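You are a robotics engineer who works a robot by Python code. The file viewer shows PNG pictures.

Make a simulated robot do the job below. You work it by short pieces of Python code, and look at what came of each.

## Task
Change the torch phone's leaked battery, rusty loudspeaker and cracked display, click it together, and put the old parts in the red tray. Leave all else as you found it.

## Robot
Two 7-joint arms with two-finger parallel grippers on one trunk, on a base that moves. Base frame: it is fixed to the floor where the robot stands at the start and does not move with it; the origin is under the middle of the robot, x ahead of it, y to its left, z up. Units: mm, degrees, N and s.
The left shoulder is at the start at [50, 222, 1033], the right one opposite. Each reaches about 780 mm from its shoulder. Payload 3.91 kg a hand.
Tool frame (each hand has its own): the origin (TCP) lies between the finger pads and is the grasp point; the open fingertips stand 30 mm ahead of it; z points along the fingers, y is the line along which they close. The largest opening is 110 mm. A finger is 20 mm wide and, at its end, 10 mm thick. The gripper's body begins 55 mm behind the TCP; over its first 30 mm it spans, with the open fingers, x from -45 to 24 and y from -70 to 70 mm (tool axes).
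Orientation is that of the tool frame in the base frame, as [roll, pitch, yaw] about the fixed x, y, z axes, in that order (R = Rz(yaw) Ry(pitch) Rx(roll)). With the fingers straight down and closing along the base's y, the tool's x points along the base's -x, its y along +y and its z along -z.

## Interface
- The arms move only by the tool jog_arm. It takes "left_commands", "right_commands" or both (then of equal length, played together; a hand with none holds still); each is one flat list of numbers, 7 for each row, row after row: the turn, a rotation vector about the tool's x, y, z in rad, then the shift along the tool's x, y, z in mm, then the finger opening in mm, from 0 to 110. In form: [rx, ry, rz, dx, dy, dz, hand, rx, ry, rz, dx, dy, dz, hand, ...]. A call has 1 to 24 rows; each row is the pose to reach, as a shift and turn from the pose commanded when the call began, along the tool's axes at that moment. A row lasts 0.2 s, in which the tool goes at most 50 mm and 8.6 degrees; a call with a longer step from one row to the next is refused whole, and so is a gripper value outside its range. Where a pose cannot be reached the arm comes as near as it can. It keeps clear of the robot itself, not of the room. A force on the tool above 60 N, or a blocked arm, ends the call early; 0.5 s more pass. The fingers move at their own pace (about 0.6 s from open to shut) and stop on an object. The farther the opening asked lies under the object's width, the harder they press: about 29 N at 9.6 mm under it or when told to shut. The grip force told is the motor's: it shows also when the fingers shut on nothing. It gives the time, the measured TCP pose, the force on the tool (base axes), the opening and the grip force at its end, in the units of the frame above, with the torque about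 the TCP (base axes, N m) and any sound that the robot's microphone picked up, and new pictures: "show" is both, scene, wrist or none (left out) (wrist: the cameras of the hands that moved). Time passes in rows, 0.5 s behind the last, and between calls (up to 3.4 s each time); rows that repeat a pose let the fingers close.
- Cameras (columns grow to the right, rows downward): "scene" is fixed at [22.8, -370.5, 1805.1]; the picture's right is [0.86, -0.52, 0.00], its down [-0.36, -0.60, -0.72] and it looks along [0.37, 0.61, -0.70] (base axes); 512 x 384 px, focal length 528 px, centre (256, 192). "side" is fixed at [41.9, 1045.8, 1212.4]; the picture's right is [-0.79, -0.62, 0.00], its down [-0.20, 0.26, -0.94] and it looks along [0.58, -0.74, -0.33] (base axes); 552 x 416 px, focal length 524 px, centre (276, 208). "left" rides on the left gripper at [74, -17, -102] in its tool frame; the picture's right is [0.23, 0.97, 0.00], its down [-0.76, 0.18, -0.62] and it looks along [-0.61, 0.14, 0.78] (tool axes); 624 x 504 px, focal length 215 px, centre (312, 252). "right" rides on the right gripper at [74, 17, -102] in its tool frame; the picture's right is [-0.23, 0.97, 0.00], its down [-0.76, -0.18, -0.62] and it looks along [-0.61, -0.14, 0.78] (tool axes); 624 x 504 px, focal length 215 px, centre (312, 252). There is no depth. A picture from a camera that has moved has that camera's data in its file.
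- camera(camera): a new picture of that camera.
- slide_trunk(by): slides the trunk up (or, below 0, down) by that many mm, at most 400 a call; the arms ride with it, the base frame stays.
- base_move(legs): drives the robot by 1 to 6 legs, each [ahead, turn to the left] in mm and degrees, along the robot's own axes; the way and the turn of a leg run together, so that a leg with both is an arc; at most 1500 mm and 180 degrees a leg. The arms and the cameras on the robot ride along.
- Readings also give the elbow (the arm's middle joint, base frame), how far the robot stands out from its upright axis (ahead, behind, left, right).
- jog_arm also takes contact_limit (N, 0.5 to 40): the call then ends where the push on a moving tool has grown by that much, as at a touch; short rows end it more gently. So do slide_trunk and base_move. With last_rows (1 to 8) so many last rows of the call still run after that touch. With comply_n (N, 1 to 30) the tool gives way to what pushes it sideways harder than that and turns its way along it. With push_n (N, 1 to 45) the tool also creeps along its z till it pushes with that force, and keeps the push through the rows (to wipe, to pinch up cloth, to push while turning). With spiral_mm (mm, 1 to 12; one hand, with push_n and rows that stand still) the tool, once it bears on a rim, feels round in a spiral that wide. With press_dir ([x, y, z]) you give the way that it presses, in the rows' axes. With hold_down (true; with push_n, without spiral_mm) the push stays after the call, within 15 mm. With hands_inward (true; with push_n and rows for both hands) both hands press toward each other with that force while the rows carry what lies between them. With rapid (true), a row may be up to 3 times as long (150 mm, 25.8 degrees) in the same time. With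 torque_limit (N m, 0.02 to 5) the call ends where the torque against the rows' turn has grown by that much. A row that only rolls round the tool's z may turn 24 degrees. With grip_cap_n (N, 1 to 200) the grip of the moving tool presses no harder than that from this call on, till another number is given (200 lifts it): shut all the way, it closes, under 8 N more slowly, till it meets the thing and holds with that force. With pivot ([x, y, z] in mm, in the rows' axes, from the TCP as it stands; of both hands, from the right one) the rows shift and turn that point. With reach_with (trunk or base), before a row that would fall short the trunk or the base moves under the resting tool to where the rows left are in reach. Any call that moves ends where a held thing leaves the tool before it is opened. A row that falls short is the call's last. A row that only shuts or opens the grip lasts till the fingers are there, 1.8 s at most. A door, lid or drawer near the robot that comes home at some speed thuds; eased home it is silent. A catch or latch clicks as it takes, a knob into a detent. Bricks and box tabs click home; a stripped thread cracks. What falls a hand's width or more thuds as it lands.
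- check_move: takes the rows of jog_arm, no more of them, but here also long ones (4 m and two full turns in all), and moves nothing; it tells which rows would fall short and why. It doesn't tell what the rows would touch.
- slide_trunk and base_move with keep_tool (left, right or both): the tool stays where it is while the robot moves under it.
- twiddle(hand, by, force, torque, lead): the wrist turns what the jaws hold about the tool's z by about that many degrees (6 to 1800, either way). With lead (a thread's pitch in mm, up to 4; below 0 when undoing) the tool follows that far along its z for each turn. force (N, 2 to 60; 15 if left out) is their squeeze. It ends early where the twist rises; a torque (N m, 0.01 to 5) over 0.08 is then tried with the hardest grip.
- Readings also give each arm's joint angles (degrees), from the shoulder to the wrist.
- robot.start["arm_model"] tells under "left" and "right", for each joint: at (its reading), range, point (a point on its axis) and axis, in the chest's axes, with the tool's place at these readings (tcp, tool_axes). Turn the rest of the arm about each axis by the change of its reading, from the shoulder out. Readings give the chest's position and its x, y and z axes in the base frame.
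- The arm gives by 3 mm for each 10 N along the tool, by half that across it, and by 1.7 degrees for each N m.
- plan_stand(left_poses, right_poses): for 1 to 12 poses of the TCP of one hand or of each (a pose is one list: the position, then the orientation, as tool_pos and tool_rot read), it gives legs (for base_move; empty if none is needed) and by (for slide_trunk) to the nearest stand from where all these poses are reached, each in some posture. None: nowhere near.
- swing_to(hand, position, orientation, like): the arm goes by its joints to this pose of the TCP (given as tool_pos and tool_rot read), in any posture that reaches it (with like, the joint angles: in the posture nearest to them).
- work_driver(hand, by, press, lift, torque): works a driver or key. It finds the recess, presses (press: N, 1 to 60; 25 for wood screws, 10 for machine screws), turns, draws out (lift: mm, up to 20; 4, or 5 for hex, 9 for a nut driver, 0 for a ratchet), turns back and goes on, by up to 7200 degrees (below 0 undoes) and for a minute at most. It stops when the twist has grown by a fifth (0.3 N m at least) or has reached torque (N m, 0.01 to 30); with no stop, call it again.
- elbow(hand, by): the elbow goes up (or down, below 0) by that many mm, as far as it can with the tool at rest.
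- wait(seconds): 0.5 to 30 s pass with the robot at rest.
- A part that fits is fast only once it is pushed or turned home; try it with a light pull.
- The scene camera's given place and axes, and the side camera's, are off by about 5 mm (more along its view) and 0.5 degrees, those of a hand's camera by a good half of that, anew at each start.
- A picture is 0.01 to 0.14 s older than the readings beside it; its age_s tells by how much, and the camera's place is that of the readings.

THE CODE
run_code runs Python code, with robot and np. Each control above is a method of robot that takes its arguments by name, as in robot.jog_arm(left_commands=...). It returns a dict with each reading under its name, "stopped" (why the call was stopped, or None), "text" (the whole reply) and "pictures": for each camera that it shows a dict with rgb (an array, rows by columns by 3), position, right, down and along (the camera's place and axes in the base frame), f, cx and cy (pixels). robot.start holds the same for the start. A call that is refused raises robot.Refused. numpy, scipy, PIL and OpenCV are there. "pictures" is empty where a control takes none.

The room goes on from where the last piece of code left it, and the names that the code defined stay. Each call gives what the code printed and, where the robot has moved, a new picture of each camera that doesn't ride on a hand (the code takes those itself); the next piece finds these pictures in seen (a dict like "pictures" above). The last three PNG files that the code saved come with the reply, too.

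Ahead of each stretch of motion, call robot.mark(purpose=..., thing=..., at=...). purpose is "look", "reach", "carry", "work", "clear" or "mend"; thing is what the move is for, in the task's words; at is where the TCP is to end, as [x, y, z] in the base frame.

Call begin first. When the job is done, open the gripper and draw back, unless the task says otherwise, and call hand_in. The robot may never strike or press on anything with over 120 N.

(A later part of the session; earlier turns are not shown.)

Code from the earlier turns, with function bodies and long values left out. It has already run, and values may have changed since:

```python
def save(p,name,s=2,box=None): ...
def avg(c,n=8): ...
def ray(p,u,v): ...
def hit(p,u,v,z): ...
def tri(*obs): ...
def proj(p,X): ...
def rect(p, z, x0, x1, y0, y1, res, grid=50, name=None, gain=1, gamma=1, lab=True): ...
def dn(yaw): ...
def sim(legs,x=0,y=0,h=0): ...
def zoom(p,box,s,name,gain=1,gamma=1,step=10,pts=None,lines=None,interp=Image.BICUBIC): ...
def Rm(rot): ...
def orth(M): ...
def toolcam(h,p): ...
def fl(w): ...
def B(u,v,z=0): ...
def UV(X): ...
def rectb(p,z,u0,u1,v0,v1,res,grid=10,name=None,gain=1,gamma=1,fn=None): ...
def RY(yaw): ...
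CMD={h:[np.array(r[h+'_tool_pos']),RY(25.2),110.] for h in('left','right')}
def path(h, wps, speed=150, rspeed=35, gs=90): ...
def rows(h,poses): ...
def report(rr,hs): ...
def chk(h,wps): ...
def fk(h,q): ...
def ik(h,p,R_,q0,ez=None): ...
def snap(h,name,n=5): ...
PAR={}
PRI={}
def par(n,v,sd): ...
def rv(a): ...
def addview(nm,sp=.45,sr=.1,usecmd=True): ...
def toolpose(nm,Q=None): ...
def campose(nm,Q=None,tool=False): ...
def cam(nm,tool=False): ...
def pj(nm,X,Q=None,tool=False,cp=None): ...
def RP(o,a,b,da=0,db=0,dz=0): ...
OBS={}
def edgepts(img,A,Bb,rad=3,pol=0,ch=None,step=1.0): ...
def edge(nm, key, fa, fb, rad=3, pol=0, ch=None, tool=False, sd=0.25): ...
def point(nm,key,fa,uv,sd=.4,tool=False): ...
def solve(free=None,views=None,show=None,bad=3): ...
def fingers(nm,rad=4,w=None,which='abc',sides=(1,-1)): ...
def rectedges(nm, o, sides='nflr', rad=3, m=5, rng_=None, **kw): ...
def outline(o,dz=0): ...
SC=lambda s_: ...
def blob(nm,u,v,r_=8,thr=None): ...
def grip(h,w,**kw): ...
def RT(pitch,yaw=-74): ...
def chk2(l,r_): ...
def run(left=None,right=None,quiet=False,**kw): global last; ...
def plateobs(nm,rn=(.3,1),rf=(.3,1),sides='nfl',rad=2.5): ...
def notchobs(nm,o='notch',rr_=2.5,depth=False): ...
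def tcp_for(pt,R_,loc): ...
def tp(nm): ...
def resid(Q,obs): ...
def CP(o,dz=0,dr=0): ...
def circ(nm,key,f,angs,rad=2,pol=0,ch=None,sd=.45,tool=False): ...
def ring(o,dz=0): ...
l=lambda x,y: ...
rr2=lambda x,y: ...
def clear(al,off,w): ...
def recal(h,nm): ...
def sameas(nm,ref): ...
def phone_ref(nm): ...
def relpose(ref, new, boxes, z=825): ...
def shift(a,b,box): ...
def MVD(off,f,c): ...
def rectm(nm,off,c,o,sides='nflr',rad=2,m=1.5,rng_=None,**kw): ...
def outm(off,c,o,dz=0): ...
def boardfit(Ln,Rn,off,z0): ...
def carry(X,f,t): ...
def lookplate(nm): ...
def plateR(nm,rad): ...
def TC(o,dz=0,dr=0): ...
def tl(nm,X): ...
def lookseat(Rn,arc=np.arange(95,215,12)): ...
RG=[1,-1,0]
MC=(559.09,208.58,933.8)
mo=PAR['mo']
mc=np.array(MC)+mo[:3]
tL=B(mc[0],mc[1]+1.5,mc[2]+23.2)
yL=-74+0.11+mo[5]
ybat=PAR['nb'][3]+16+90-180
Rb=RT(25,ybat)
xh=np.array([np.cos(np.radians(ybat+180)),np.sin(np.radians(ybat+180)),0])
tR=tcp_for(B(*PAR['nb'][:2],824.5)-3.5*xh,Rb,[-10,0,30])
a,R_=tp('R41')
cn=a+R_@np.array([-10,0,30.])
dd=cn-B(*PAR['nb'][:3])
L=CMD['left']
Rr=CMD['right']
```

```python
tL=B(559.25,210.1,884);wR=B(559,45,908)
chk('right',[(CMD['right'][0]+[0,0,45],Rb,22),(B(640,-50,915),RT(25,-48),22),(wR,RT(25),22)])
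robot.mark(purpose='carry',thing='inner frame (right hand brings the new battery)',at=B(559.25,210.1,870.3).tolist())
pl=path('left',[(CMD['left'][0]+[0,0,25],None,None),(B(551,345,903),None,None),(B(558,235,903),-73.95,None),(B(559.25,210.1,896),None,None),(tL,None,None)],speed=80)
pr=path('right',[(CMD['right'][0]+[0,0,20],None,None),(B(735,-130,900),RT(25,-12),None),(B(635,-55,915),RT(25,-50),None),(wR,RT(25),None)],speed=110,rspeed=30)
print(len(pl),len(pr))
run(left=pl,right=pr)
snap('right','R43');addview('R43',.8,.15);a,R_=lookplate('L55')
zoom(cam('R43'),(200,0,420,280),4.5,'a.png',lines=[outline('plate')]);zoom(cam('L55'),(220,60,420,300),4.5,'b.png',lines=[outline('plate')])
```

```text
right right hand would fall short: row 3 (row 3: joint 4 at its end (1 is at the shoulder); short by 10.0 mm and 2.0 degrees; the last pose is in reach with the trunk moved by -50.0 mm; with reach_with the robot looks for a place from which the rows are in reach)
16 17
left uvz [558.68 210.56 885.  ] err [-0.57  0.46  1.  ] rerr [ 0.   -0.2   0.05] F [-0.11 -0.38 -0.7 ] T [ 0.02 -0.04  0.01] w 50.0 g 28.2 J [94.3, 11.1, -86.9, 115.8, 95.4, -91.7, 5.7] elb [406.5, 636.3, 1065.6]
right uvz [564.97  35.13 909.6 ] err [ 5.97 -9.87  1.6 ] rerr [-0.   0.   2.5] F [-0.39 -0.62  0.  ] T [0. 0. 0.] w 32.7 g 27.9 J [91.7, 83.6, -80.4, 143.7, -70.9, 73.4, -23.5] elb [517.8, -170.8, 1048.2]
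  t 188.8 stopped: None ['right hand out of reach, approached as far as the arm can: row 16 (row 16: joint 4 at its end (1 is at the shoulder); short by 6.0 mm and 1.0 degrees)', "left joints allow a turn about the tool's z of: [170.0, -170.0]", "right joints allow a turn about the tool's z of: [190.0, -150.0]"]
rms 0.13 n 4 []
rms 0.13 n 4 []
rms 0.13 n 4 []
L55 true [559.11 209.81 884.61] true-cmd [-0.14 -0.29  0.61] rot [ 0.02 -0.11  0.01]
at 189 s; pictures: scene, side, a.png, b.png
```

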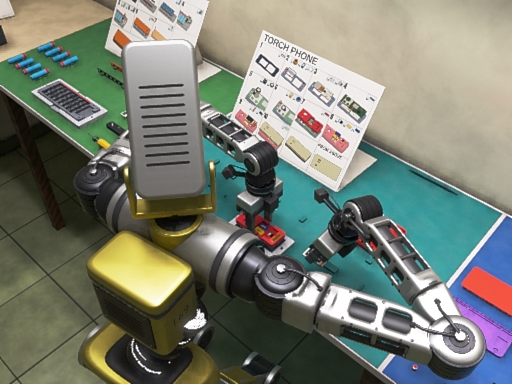

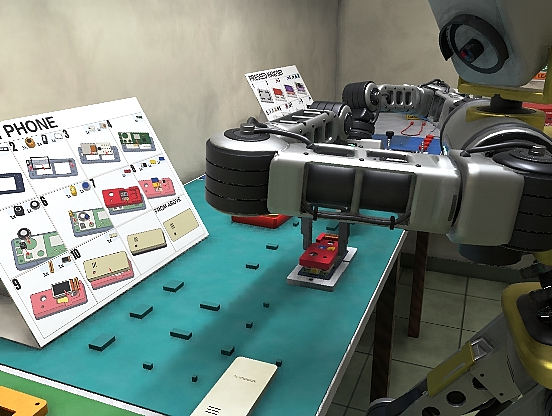

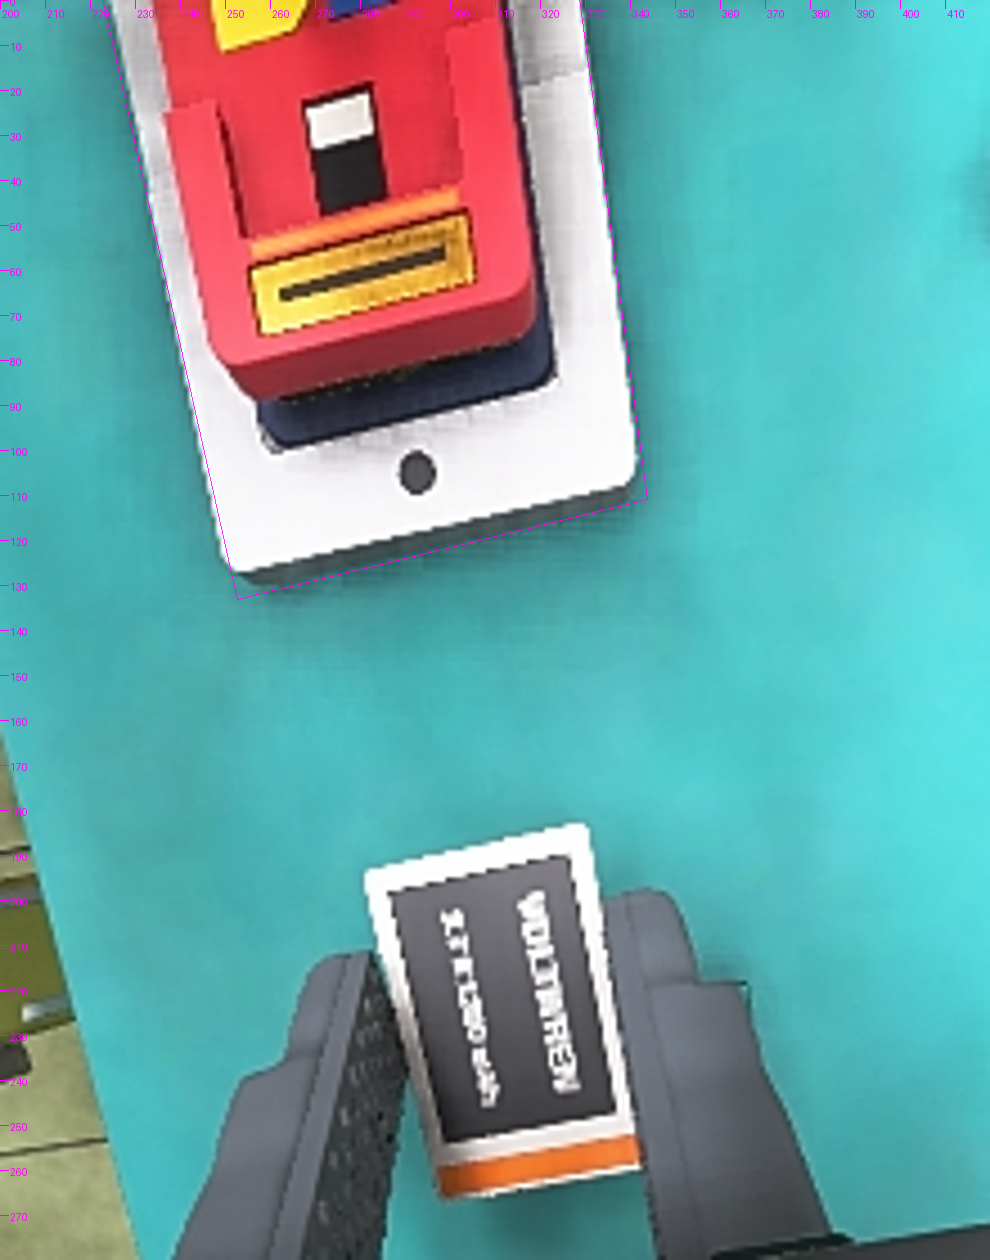

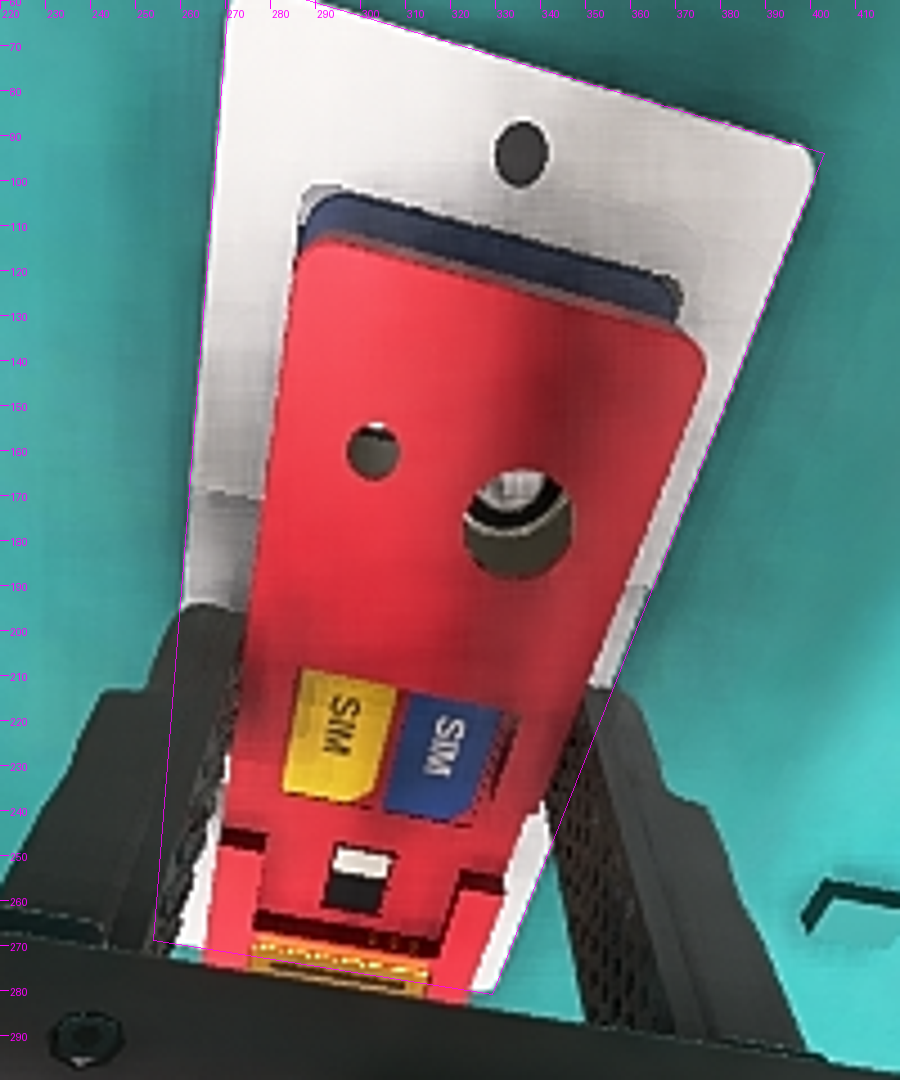

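```python
addview('R43',1.5,.3,usecmd=False)
def plateR2(nm,rad,top=-.3):
    rectedges(nm,'plate','nf',rad=rad,rng_={'n':(-1,top),'f':(-1,top)},ch=[1,0,0]);rectedges(nm,'plate','r',rad=min(rad,1.5),ch=[1,0,0])
    u,v=pj(nm,SC(-1)(PAR));point(nm,'scr-1',SC(-1),blob(nm,u,v,8),.25)
for it in range(3):
    plateR2('R43',3 if it==0 else 1.5);solve(free=['v_R43'],views=['R43'],show=[])
tp('R43')
par('mo2',[0,0,-72.5,0,0,0],[3,3,2,.5,.3,1.5]);par('fn',[0,0,-86.7,0,0,0],[2,2,.5,.1,.1,.5]);FC=(559.29,208.51,921.78)
par('mid2',PAR['mid'],[.001,.001,.001,.001,.4,.4]);
for h in['mh1','mh2']:PRI[h]=(PAR[h].copy(),np.array([.6,.6,.001,.2]))
def midobs(Ln,Rn,off,rr_):
    rectm(Ln,off,MC,'mid2','n',rr_,m=6,ch=RG,rng_={'n':(.25,1)});rectm(Ln,off,MC,'mid2','f',rr_,m=6,ch=RG,rng_={'f':(.25,1)});rectm(Ln,off,MC,'mid2','l',rr_,m=6,ch=[1,0,0],pol=0)
    circ(Ln,'mh1',MVD(off,CP('mh1'),MC),np.arange(0,360,30),rr_,ch=RG);circ(Ln,'mh2',MVD(off,CP('mh2'),MC),np.arange(0,360,20),rr_,ch=RG)
    if Rn:
        rectm(Rn,off,MC,'mid2','nf',rr_,m=6,ch=RG,rng_={'n':(-1,-.5),'f':(-1,-.5)});rectm(Rn,off,MC,'mid2','r',rr_,m=6,ch=[1,0,0])
for it in range(3):
    midobs('L55','R43','mo2',2.5 if it==0 else 1.3)
    solve(free=['mo2','mid2','mh1','mh2','v_L55','v_R43'],views=['L55','R43'],show=None if it==2 else [])
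zoom(cam('R43'),(220,0,350,135),8,'a.png',lines=[outline('plate'),outm('mo2',MC,'mid2'),outm('mo2',MC,'mid2',-12),outm('fn',FC,'frm')]);zoom(cam('L55'),(255,80,400,220),7,'b.png',lines=[outline('plate'),outm('mo2',MC,'mid2'),outm('mo2',MC,'mid2',-12),outm('fn',FC,'frm')])
tp('L55')
```

```text
rms 0.23 n 4 []
rms 0.23 n 4 []
rms 0.23 n 4 []
R43 true [565.07  35.59 909.34] true-cmd [ 6.07 -9.41  1.34] rot [ 0.05 -0.    2.45]
rms 0.37 n 16 []
rms 0.37 n 16 []
rms 0.37 n 16 []
  mo2 [  0.09   0.46 -72.15  -0.19   0.01  -0.11] +- [0.11 0.19 0.61 0.36 0.28 0.14]
  mid2 [559.09 208.58 933.8    0.11  25.1   61.01] +- [0.   0.   0.   0.   0.12 0.2 ]
  mh1 [546.79 247.35 933.8    3.25] +- [0.14 0.3  0.   0.07]
  mh2 [567.41 242.44 933.8    7.18] +- [0.13 0.31 0.   0.07]
  v_L55 [ 0.3  -0.23  0.26 -0.03  0.01  0.04] +- [0.16 0.13 0.3  0.12 0.12 0.09]
  v_R43 [-0.33  0.51 -0.69  0.08 -0.12 -0.06] +- [0.5  0.39 0.7  0.26 0.24 0.16]
L55 true [559.21 209.84 884.7 ] true-cmd [-0.04 -0.26  0.7 ] rot [-0.01 -0.08  0.07]
at 189 s; pictures: a.png, b.png
```

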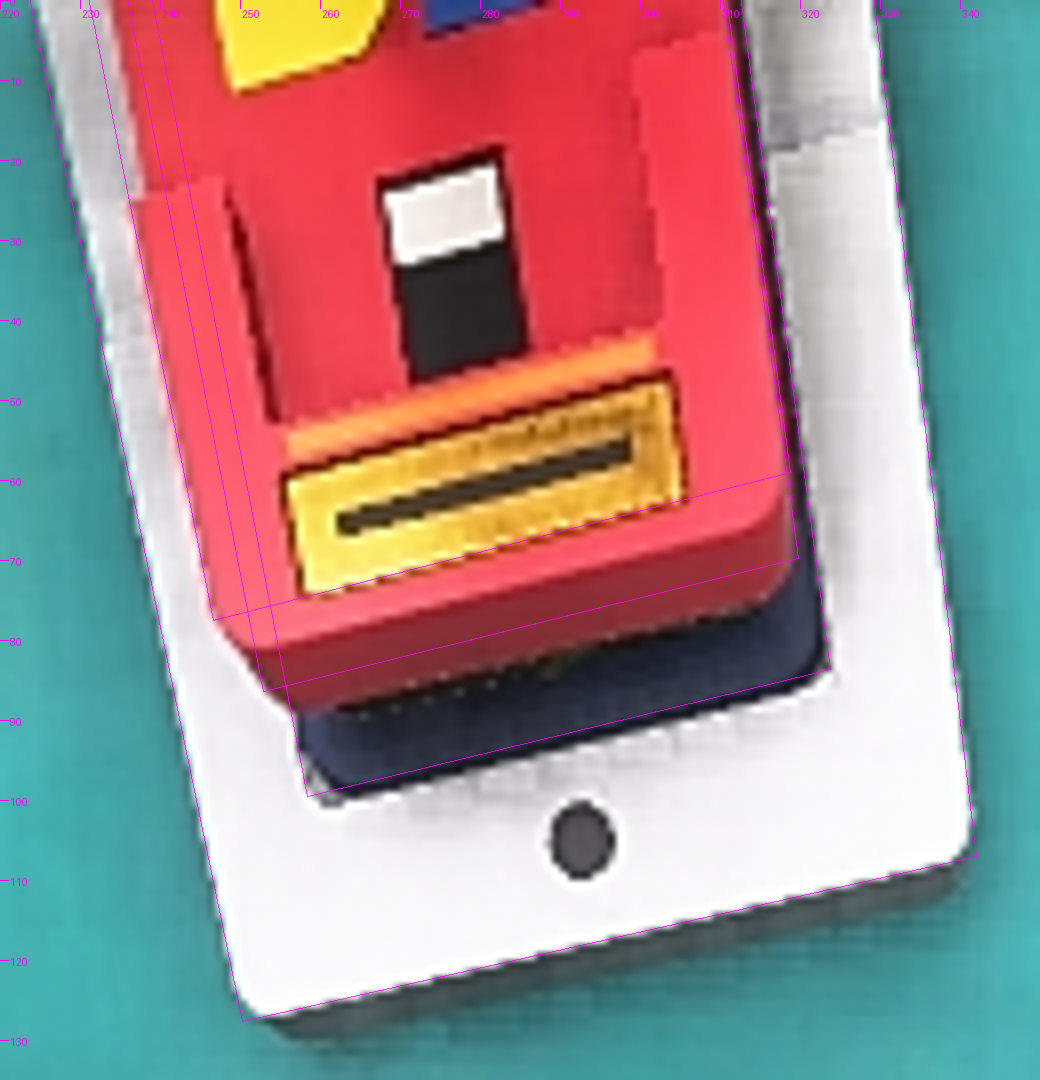

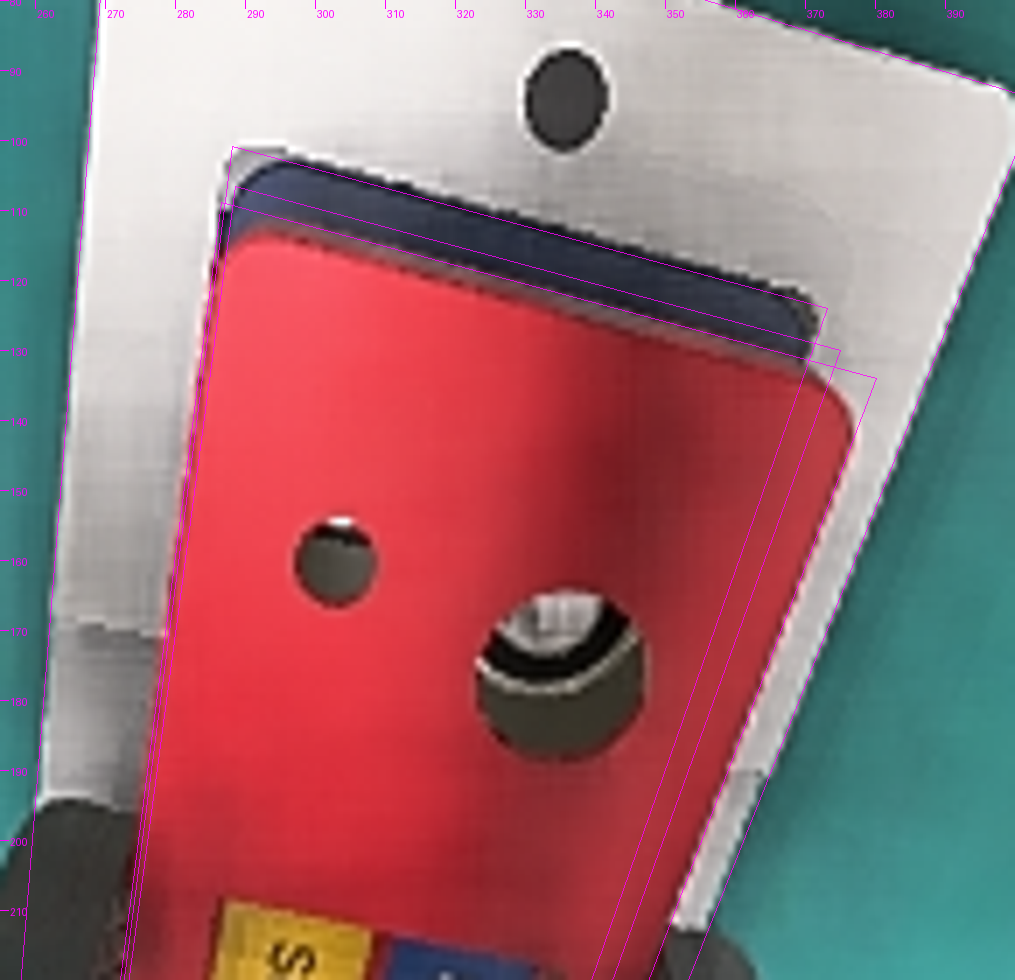

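```python
zoom(cam('L55'),(255,200,355,290),11,'a.png',step=5);zoom(cam('R43'),(230,0,330,100),11,'b.png',step=5)
zoom(cam('L52'),(255,190,355,280),11,'c.png',step=5)
print(UV(cam('R43')['position']),UV(cam('L55')['position']))
for q in[(252,80.8),(312,66.3)]:print(UV(hit(cam('R43'),*q,861.5)))
for q in[(259,89),(313,75.8)]:print(UV(hit(cam('R43'),*q,849.5)))
```

```text
[ 581.03   58.3  1028.85] [543.77 283.46 989.73]
[537.23 145.6  861.5 ]
[579.25 145.2  861.5 ]
[538.12 145.66 849.5 ]
[578.88 145.57 849.5 ]
at 189 s; pictures: a.png, b.png, c.png
```

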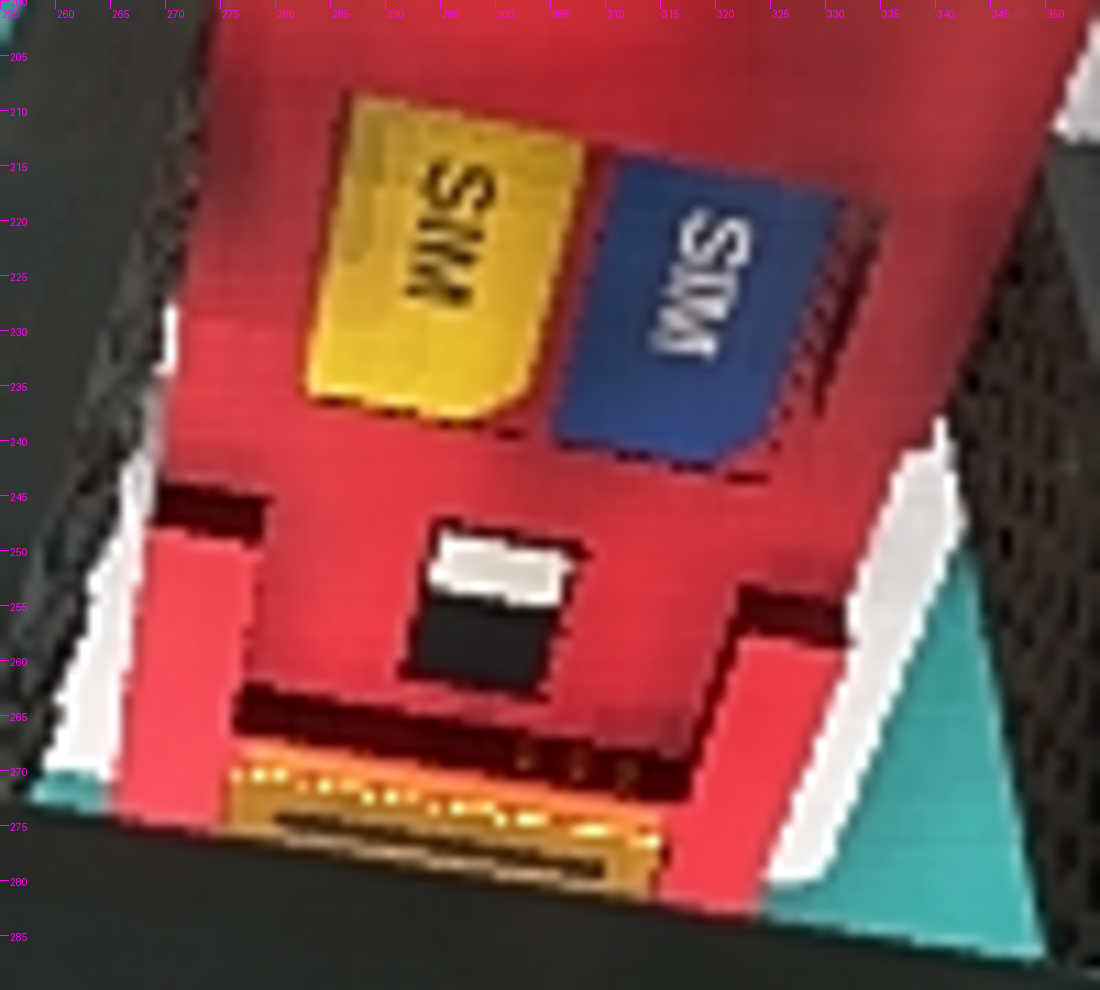

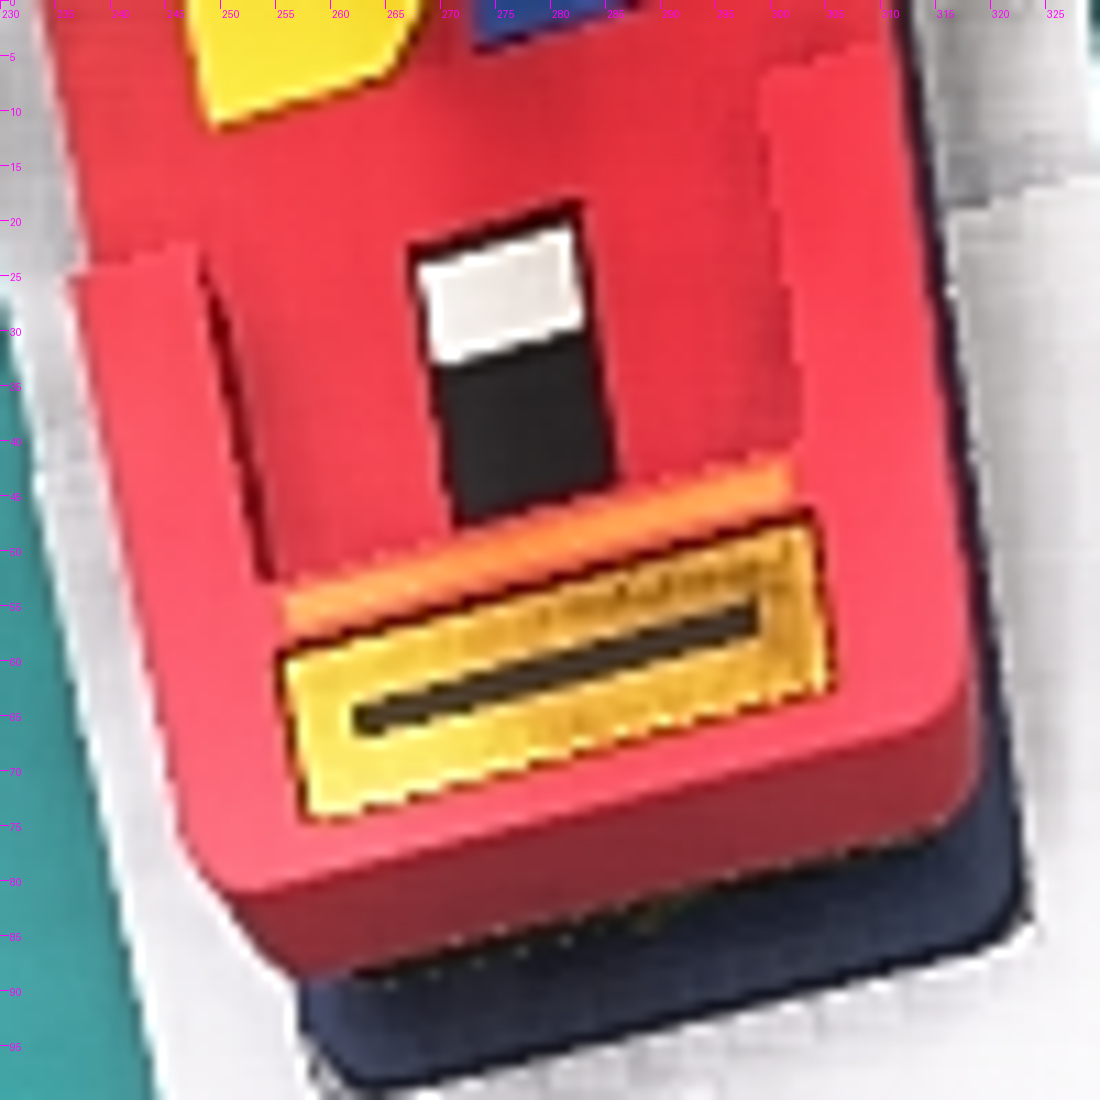

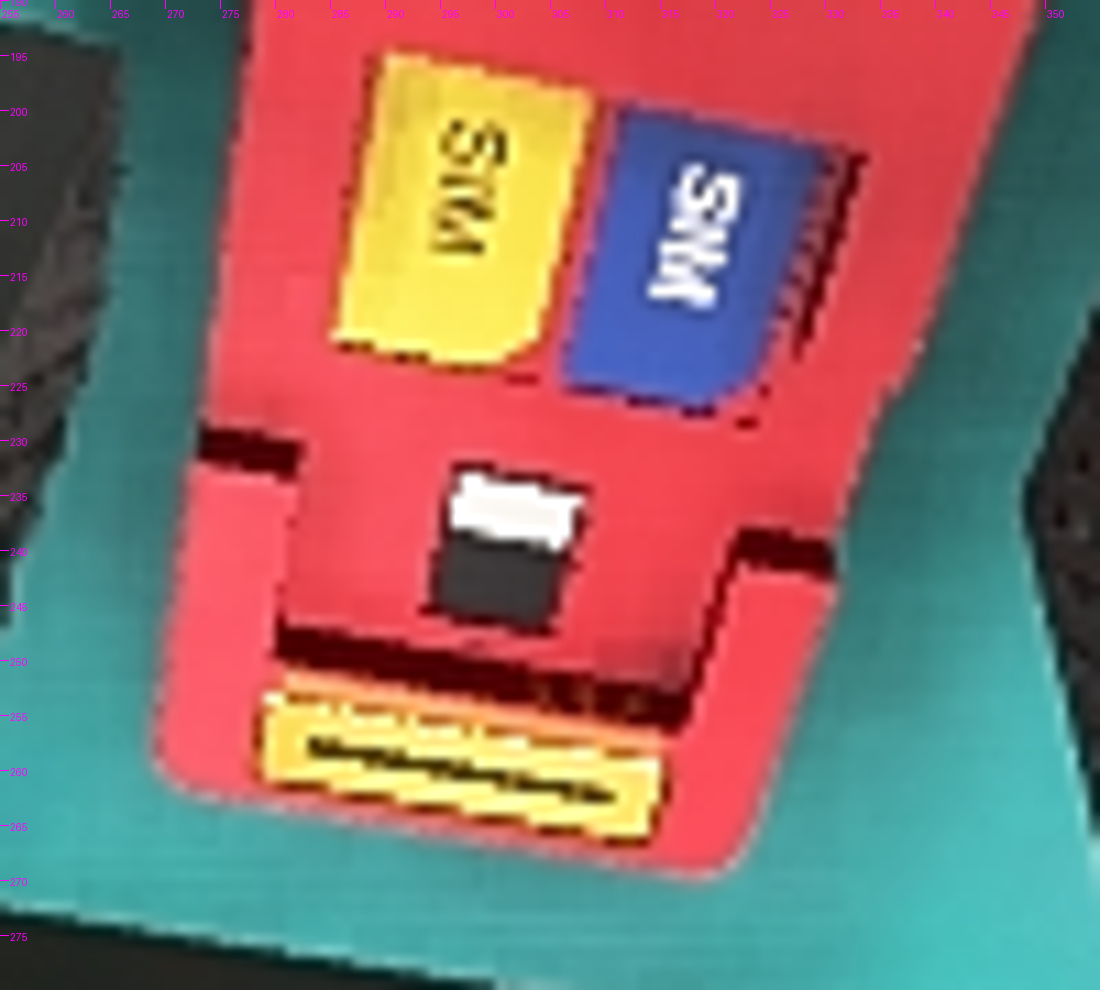

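```python
for k in [k for k in OBS if k[0] in('L55','R43') and k[1][:2] in('mm','mh')]: del OBS[k]
solve(free=['v_L55','v_R43'],views=['L55','R43'])
prs={'sd':((300.3,251.9),(275.4,26.8)),'a1':((280.3,274.6),(262,65.7)),'a2':((310,279),(299,55.8)),'no':((268.3,248.2),(236,25.2)),'ni':((278.3,249.5),(247.8,22.3)),'fi':((321.7,257.5),(299,7)),'fo':((331.8,259),(310.8,4)),'sim':((282.8,235.8),(249.2,11.7))}
for k,(a_,b_) in prs.items():
    X,e=tri((cam('L55'),*a_),(cam('R43'),*b_));print(k,UV(X),e)
tp('L55');tp('R43')
```

```text
rms 0.19 n 8 []
  v_L55 [ 0.21 -0.29  0.17 -0.   -0.01 -0.01] +- [0.17 0.13 0.32 0.12 0.12 0.1 ]
  v_R43 [-0.16  0.61 -0.5  -0.   -0.02 -0.07] +- [0.52 0.41 0.72 0.27 0.27 0.17]
sd [558.67 176.57 854.37] [0.03, 0.03]
a1 [546.08 153.53 860.2 ] [0.2, 0.2]
a2 [571.78 153.72 859.98] [0.0, 0.0]
no [533.68 179.39 860.26] [0.04, 0.04]
ni [541.49 179.46 859.73] [0.24, 0.24]
fi [576.01 179.26 860.03] [0.45, 0.45]
fo [583.95 179.28 859.77] [0.13, 0.13]
sim [542.78 188.85 854.2 ] [0.03, 0.03]
L55 true [559.11 209.81 884.61] true-cmd [-0.14 -0.29  0.61] rot [ 0.02 -0.11  0.01]
R43 true [565.07  35.59 909.34] true-cmd [ 6.07 -9.41  1.34] rot [ 0.05 -0.    2.45]
at 189 s; pictures: none, as the robot has not moved
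```

```python
par('mo2',[-.3,-.8,-73.8,0,0,0],[3,3,2,.2,.2,1.5])
par('mid2',[559.09,208.58,933.8,.11,25.15,61.55],[.001,.001,.001,.001,.4,.6])
par('mh1',[546.9,248.3,933.8,3.28],[1.5,1.5,.001,.2]);par('mh2',[567.7,243.4,933.8,7.27],[1.5,1.5,.001,.2]);par('nv',[-28.4],[2])
def NE(k0,k1): return (lambda Q:RP('mid2',k0,0,0,Q['nv'][0])(Q)),(lambda Q:RP('mid2',k1,0,0,Q['nv'][0])(Q))
def midobs(Ln,Rn,off,rr_,end=True):
    if Ln:
        rectm(Ln,off,MC,'mid2','n',rr_,m=6,ch=RG,rng_={'n':(.25,1)});rectm(Ln,off,MC,'mid2','f',rr_,m=6,ch=RG,rng_={'f':(.25,1)});rectm(Ln,off,MC,'mid2','l',min(rr_,1.),m=6,ch=[1,-1,0],pol=0)
        circ(Ln,'mh1',MVD(off,CP('mh1'),MC),np.arange(0,360,30),rr_,ch=RG);circ(Ln,'mh2',MVD(off,CP('mh2'),MC),np.arange(0,360,20),rr_,ch=RG)
    for nm in(Ln,Rn):
        if nm:
            for s_ in(-1,1):
                fa,fb=NE(s_*.74,s_*.95);edge(nm,'nv%d'%s_,MVD(off,fa,MC),MVD(off,fb,MC),1.3,ch=[1,1,1],sd=.35)
    if Rn:
        rectm(Rn,off,MC,'mid2','f',rr_,m=6,ch=RG,rng_={'f':(-1,-.5)});rectm(Rn,off,MC,'mid2','n',rr_,m=6,ch=RG,rng_={'n':(-1,-.5)});rectm(Rn,off,MC,'mid2','r',min(rr_,1.3),m=6,ch=[1,0,0])
for it in range(3):
    midobs('L55','R43','mo2',1.8 if it==0 else 1.3)
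    solve(free=['mo2','mid2','mh1','mh2','nv','v_L55','v_R43'],views=['L55','R43'],show=None if it==2 else [])
zoom(cam('R43'),(220,0,350,135),8,'a.png',lines=[outm('mo2',MC,'mid2'),outm('mo2',MC,'mid2',-12)]);zoom(cam('L55'),(255,80,400,220),7,'b.png',lines=[outm('mo2',MC,'mid2'),outm('mo2',MC,'mid2',-12)])
tp('L55')
# reference: seated in the vise
for k in[k for k in OBS if k[0]=='L16' and k[1][:2]=='mh']:del OBS[k]
for nm in['L15','L12']:
    par('mr'+nm,[0,0,0,0,0,0],[3,3,.3,.1,.1,.3]);keep={k:OBS.pop(k) for k in[k for k in OBS if k[0]==nm]}
    for it in range(3):
        midobs(nm,None,'mr'+nm,2.5 if it==0 else 1.3);solve(free=['mr'+nm],views=[nm],show=None if it==2 else [])
zoom(cam('L15'),(255,80,400,220),7,'c.png',lines=[outm('mrL15',MC,'mid2'),outline('frm'),outline('frm',-3.8)])
```

```text
rms 0.32 n 19 []
rms 0.32 n 20 []
rms 0.32 n 20 []
  mo2 [  0.09  -1.19 -73.76   0.    -0.02  -0.32] +- [0.11 0.12 0.26 0.19 0.18 0.1 ]
  mid2 [559.09 208.58 933.8    0.11  25.37  61.4 ] +- [0.   0.   0.   0.   0.07 0.11]
  mh1 [546.63 248.54 933.8    3.28] +- [0.13 0.16 0.   0.07]
  mh2 [567.5  243.65 933.8    7.26] +- [0.12 0.15 0.   0.06]
  nv [-27.93] +- [0.17]
  v_L55 [ 0.26 -0.26  0.22 -0.02  0.01  0.01] +- [0.15 0.13 0.3  0.12 0.11 0.09]
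  v_R43 [-0.28  0.62 -0.57  0.   -0.06 -0.09] +- [0.49 0.39 0.68 0.26 0.21 0.15]
L55 true [559.16 209.82 884.66] true-cmd [-0.09 -0.28  0.66] rot [ 0.01 -0.09  0.04]
rms 0.43 n 7 []
rms 0.43 n 7 []
rms 0.42 n 7 []
  mrL15 [ 0.04 -0.21 -0.18  0.04 -0.01 -0.09] +- [0.12 0.07 0.2  0.1  0.1  0.17]
rms 0.56 n 7 []
rms 0.59 n 7 []
rms 0.64 n 7 []
  mrL12 [ 0.14 -0.2   0.16  0.01  0.02  0.16] +- [0.1  0.09 0.14 0.09 0.1  0.14]
at 189 s; pictures: a.png, b.png, c.png
```

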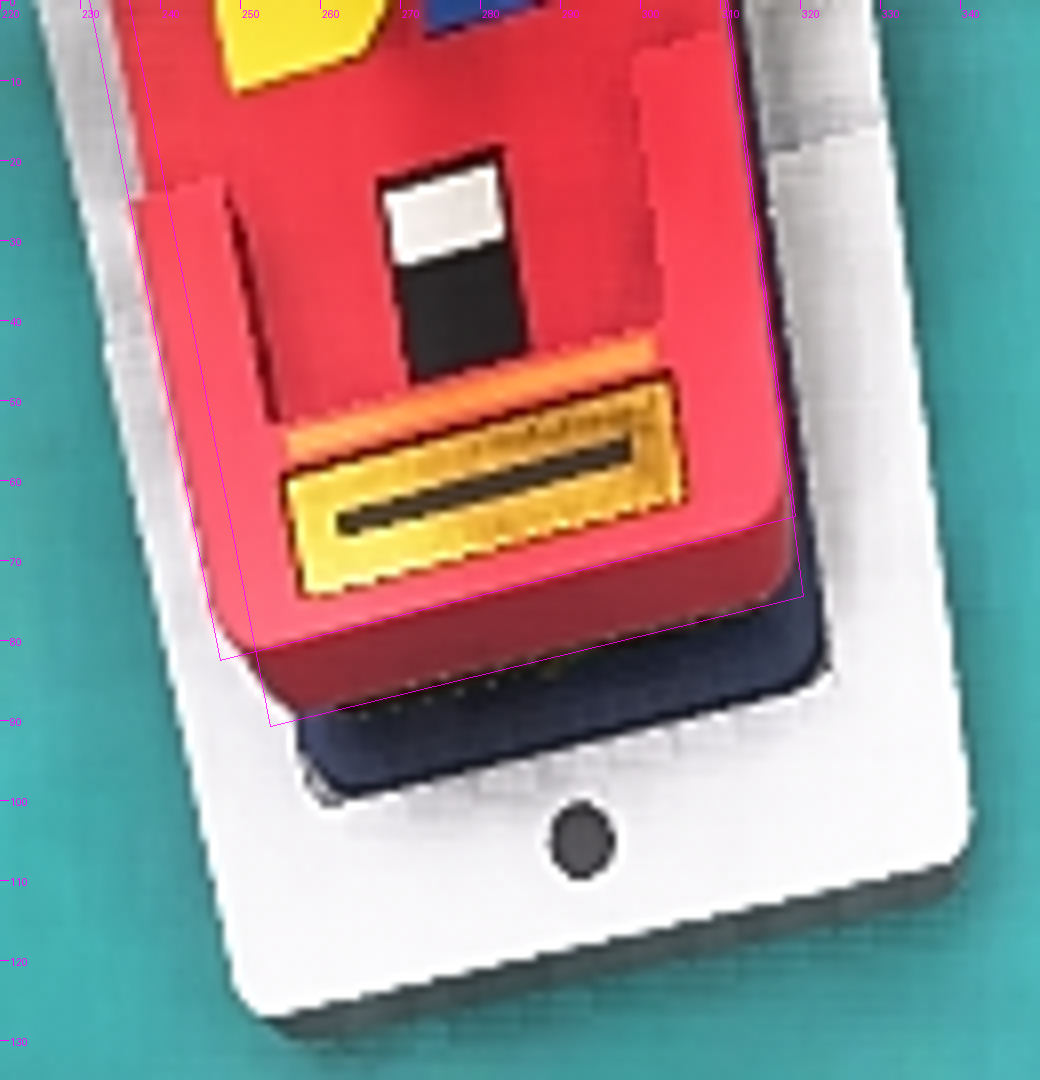

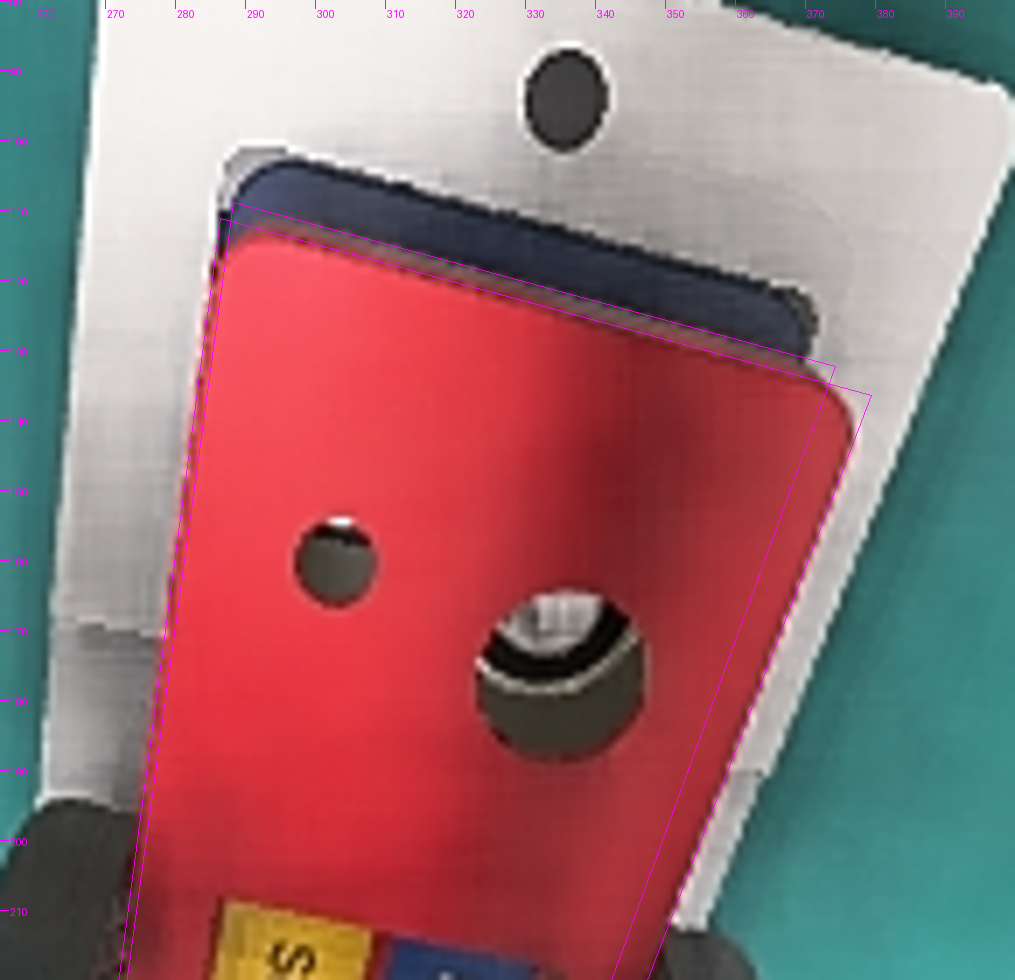

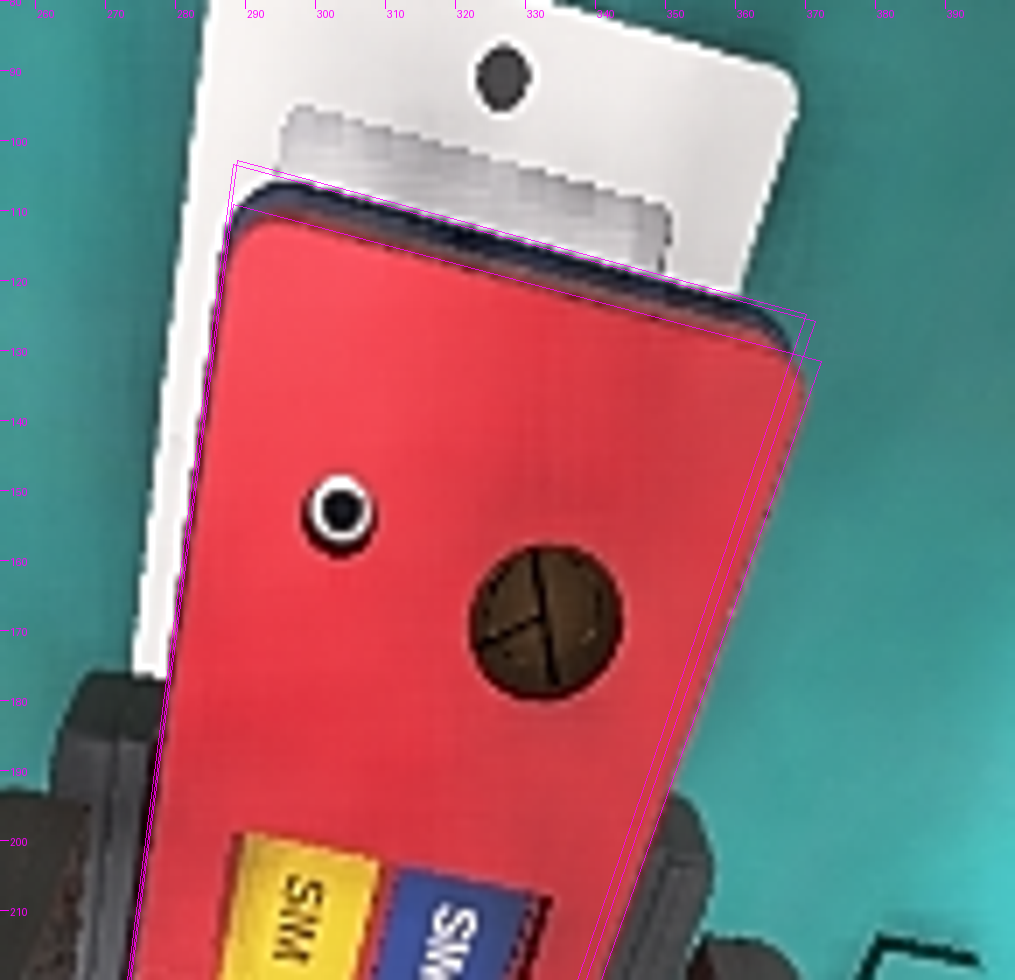

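```python
recal('left','L55')
RL=rv([0,0,.24])@CMD['left'][1];t=CMD['left'][0]+B(-.02,1.03,-8.9)
robot.mark(purpose='carry',thing='inner frame',at=(t-[0,0,4]).tolist())
run(left=path('left',[(t+[0,0,6.5],RL,None),(t,RL,None)],speed=9),contact_limit=2.5)
def lookmid(Ln,Rn,off,init):
    snap('right',Rn);sameas(Rn,'R43');lookplate(Ln)
    par(off,init,[3,3,2,.3,.2,1.5])
    for it in range(3):
        midobs(Ln,Rn,off,1.8 if it==0 else 1.3)
        solve(free=[off,'v_'+Ln],views=[Ln,Rn],show=[off] if it==2 else [])
    e=PAR[off];print('mid centre',np.array(MC)+e[:3],'yaw',.11+e[5]);tp(Ln)
    zoom(cam(Rn),(220,0,350,135),8,'a.png',lines=[outm(off,MC,'mid2')]);zoom(cam(Ln),(255,80,400,220),7,'b.png')
lookmid('L56','R44','mo3',[.07,-.16,-82.7,0,0,-.08])
print(shift('R43','R44',(255,100,335,125)))
```

```text
left uvz [559.16 210.43 875.9 ] err [ 0.02 -0.42  0.14] rerr [ 0.   -0.2  -0.19] F [ 0.59  0.25 -0.1 ] T [0.01 0.01 0.02] w 50.0 g 27.9 J [94.2, 11.4, -88.7, 116.1, 94.6, -90.1, 5.6] elb [405.4, 634.5, 1061.1]
  t 190.4 stopped: None ["left joints allow a turn about the tool's z of: [170.0, -200.0]"]
rms 0.39 n 4 []
rms 0.38 n 4 []
rms 0.38 n 4 []
L56 true [559.05 210.92 875.74] true-cmd [-0.08  0.07 -0.02] rot [ 0.02 -0.1  -0.16]
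rms 0.38 n 14 []
rms 0.38 n 14 []
rms 0.38 n 14 []
  mo3 [  0.11  -0.08 -82.65   0.05  -0.12  -0.11] +- [0.16 0.09 0.17 0.19 0.17 0.16]
mid centre [559.2  208.5  851.15] yaw 0.004327177178374289
L56 true [559.1  210.93 875.72] true-cmd [-0.04  0.08 -0.04] rot [ 0.01 -0.09 -0.13]
(array([-0.84,  0.12], dtype=float32), 0.988)
at 190 s; pictures: scene, side, a.png, b.png
```

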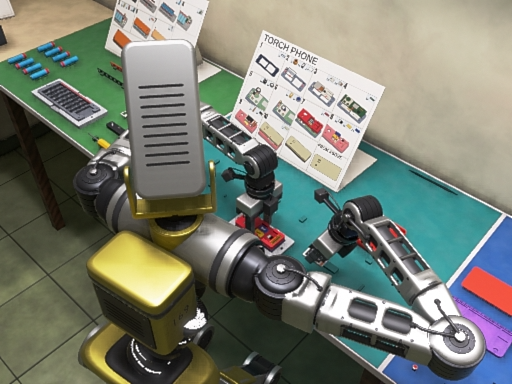

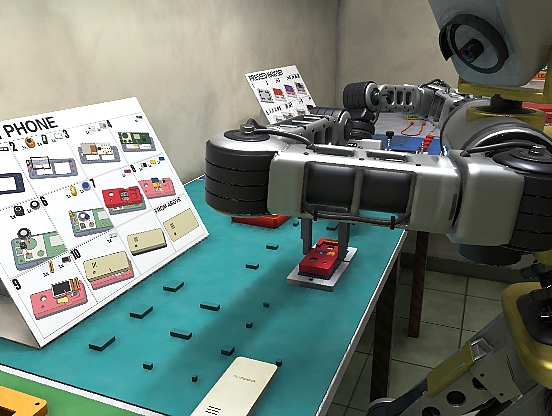

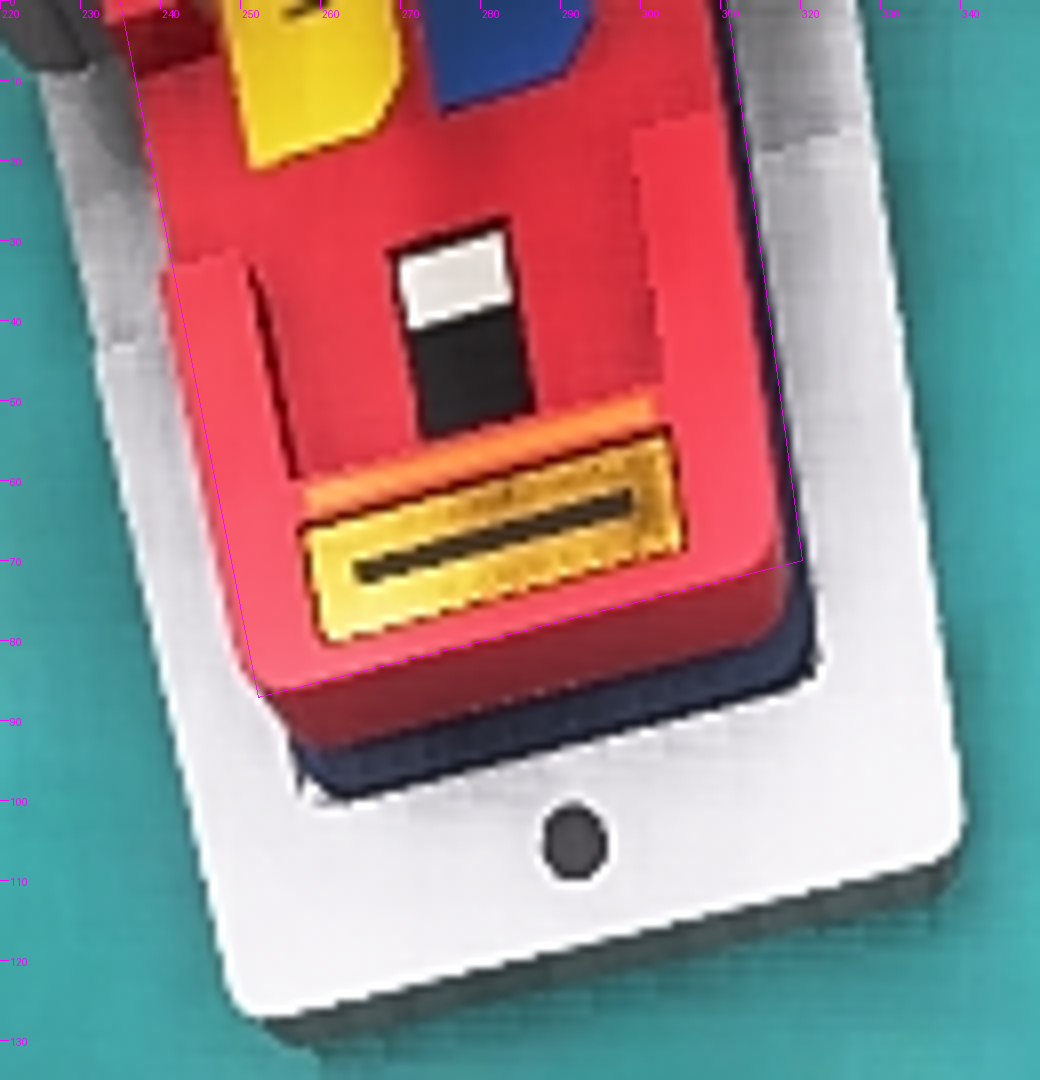

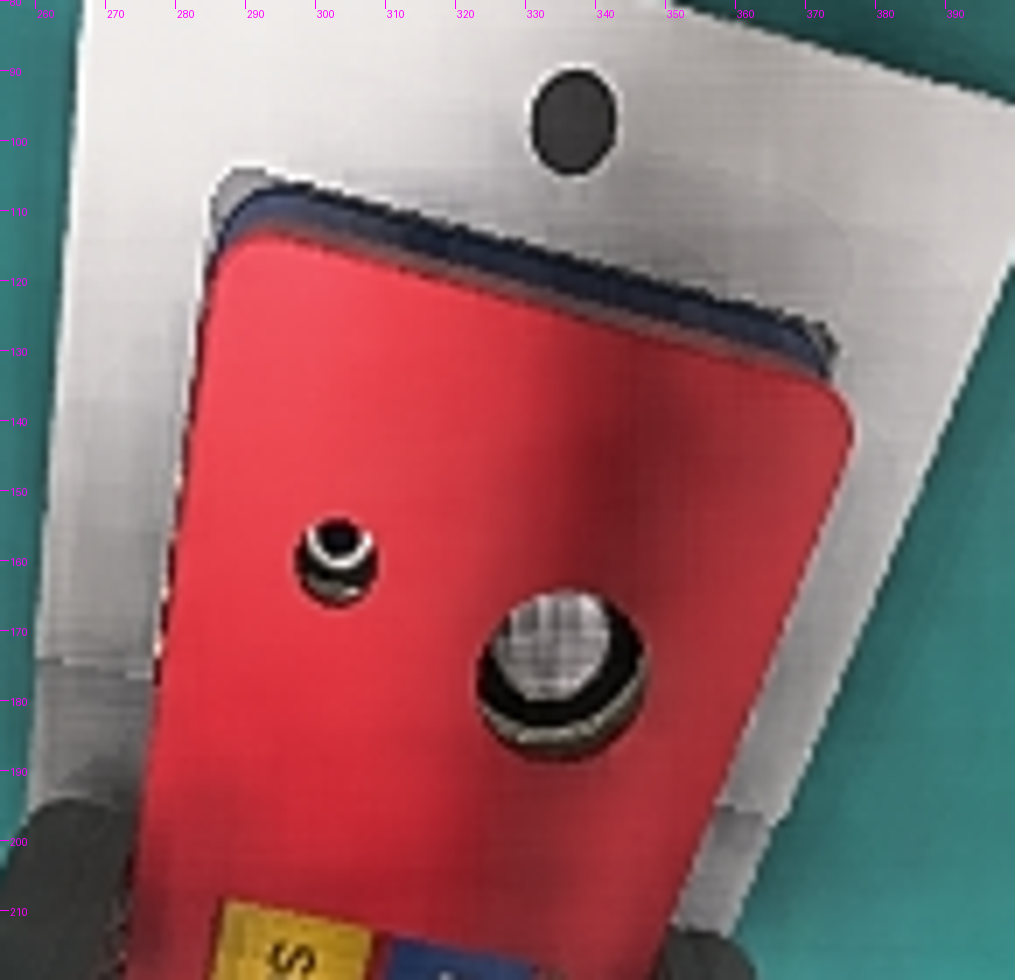

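```python
def lookmid(Ln,Rn,off,init,new=True):
    if new: snap('right',Rn);lookplate(Ln)
    sameas(Rn,'R43');PRI['v_'+Rn]=(PAR['v_'+Rn].copy(),np.array([1,1,.5,.15,.15,.3]))
    for it in range(2):
        plateR2(Rn,2 if it==0 else 1.5);solve(free=['v_'+Rn],views=[Rn],show=[]) if it or True else None
        for k in[k for k in OBS if k[0]==Rn and k[1][:2] in('mm','nv')]:del OBS[k]
    par(off,init,[3,3,2,.3,.2,1.5])
    for it in range(3):
        midobs(Ln,Rn,off,1.8 if it==0 else 1.3)
        solve(free=[off,'v_'+Ln,'v_'+Rn],views=[Ln,Rn],show=[off] if it==2 else [])
    e=PAR[off];print('mid centre',np.array(MC)+e[:3],'yaw',.11+e[5]);tp(Ln)
    zoom(cam(Rn),(220,0,350,135),8,'a.png',lines=[outm(off,MC,'mid2')]);zoom(cam(Ln),(255,80,400,220),7,'b.png')
for k in[k for k in OBS if k[0]=='R44']:del OBS[k]
lookmid('L56','R44','mo3',[.07,-.16,-82.7,0,0,-.08],new=False)
```

```text
rms 0.33 n 4 []
rms 0.34 n 4 []
rms 0.35 n 20 []
rms 0.34 n 20 []
rms 0.34 n 20 []
  mo3 [ -0.06  -0.09 -82.62   0.06  -0.01  -0.31] +- [0.09 0.09 0.21 0.19 0.17 0.09]
mid centre [559.03 208.49 851.18] yaw -0.20429430300505758
L56 true [559.03 210.92 875.74] true-cmd [-0.11  0.07 -0.01] rot [ 0.01 -0.1  -0.17]
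at 190 s; pictures: a.png, b.png
```

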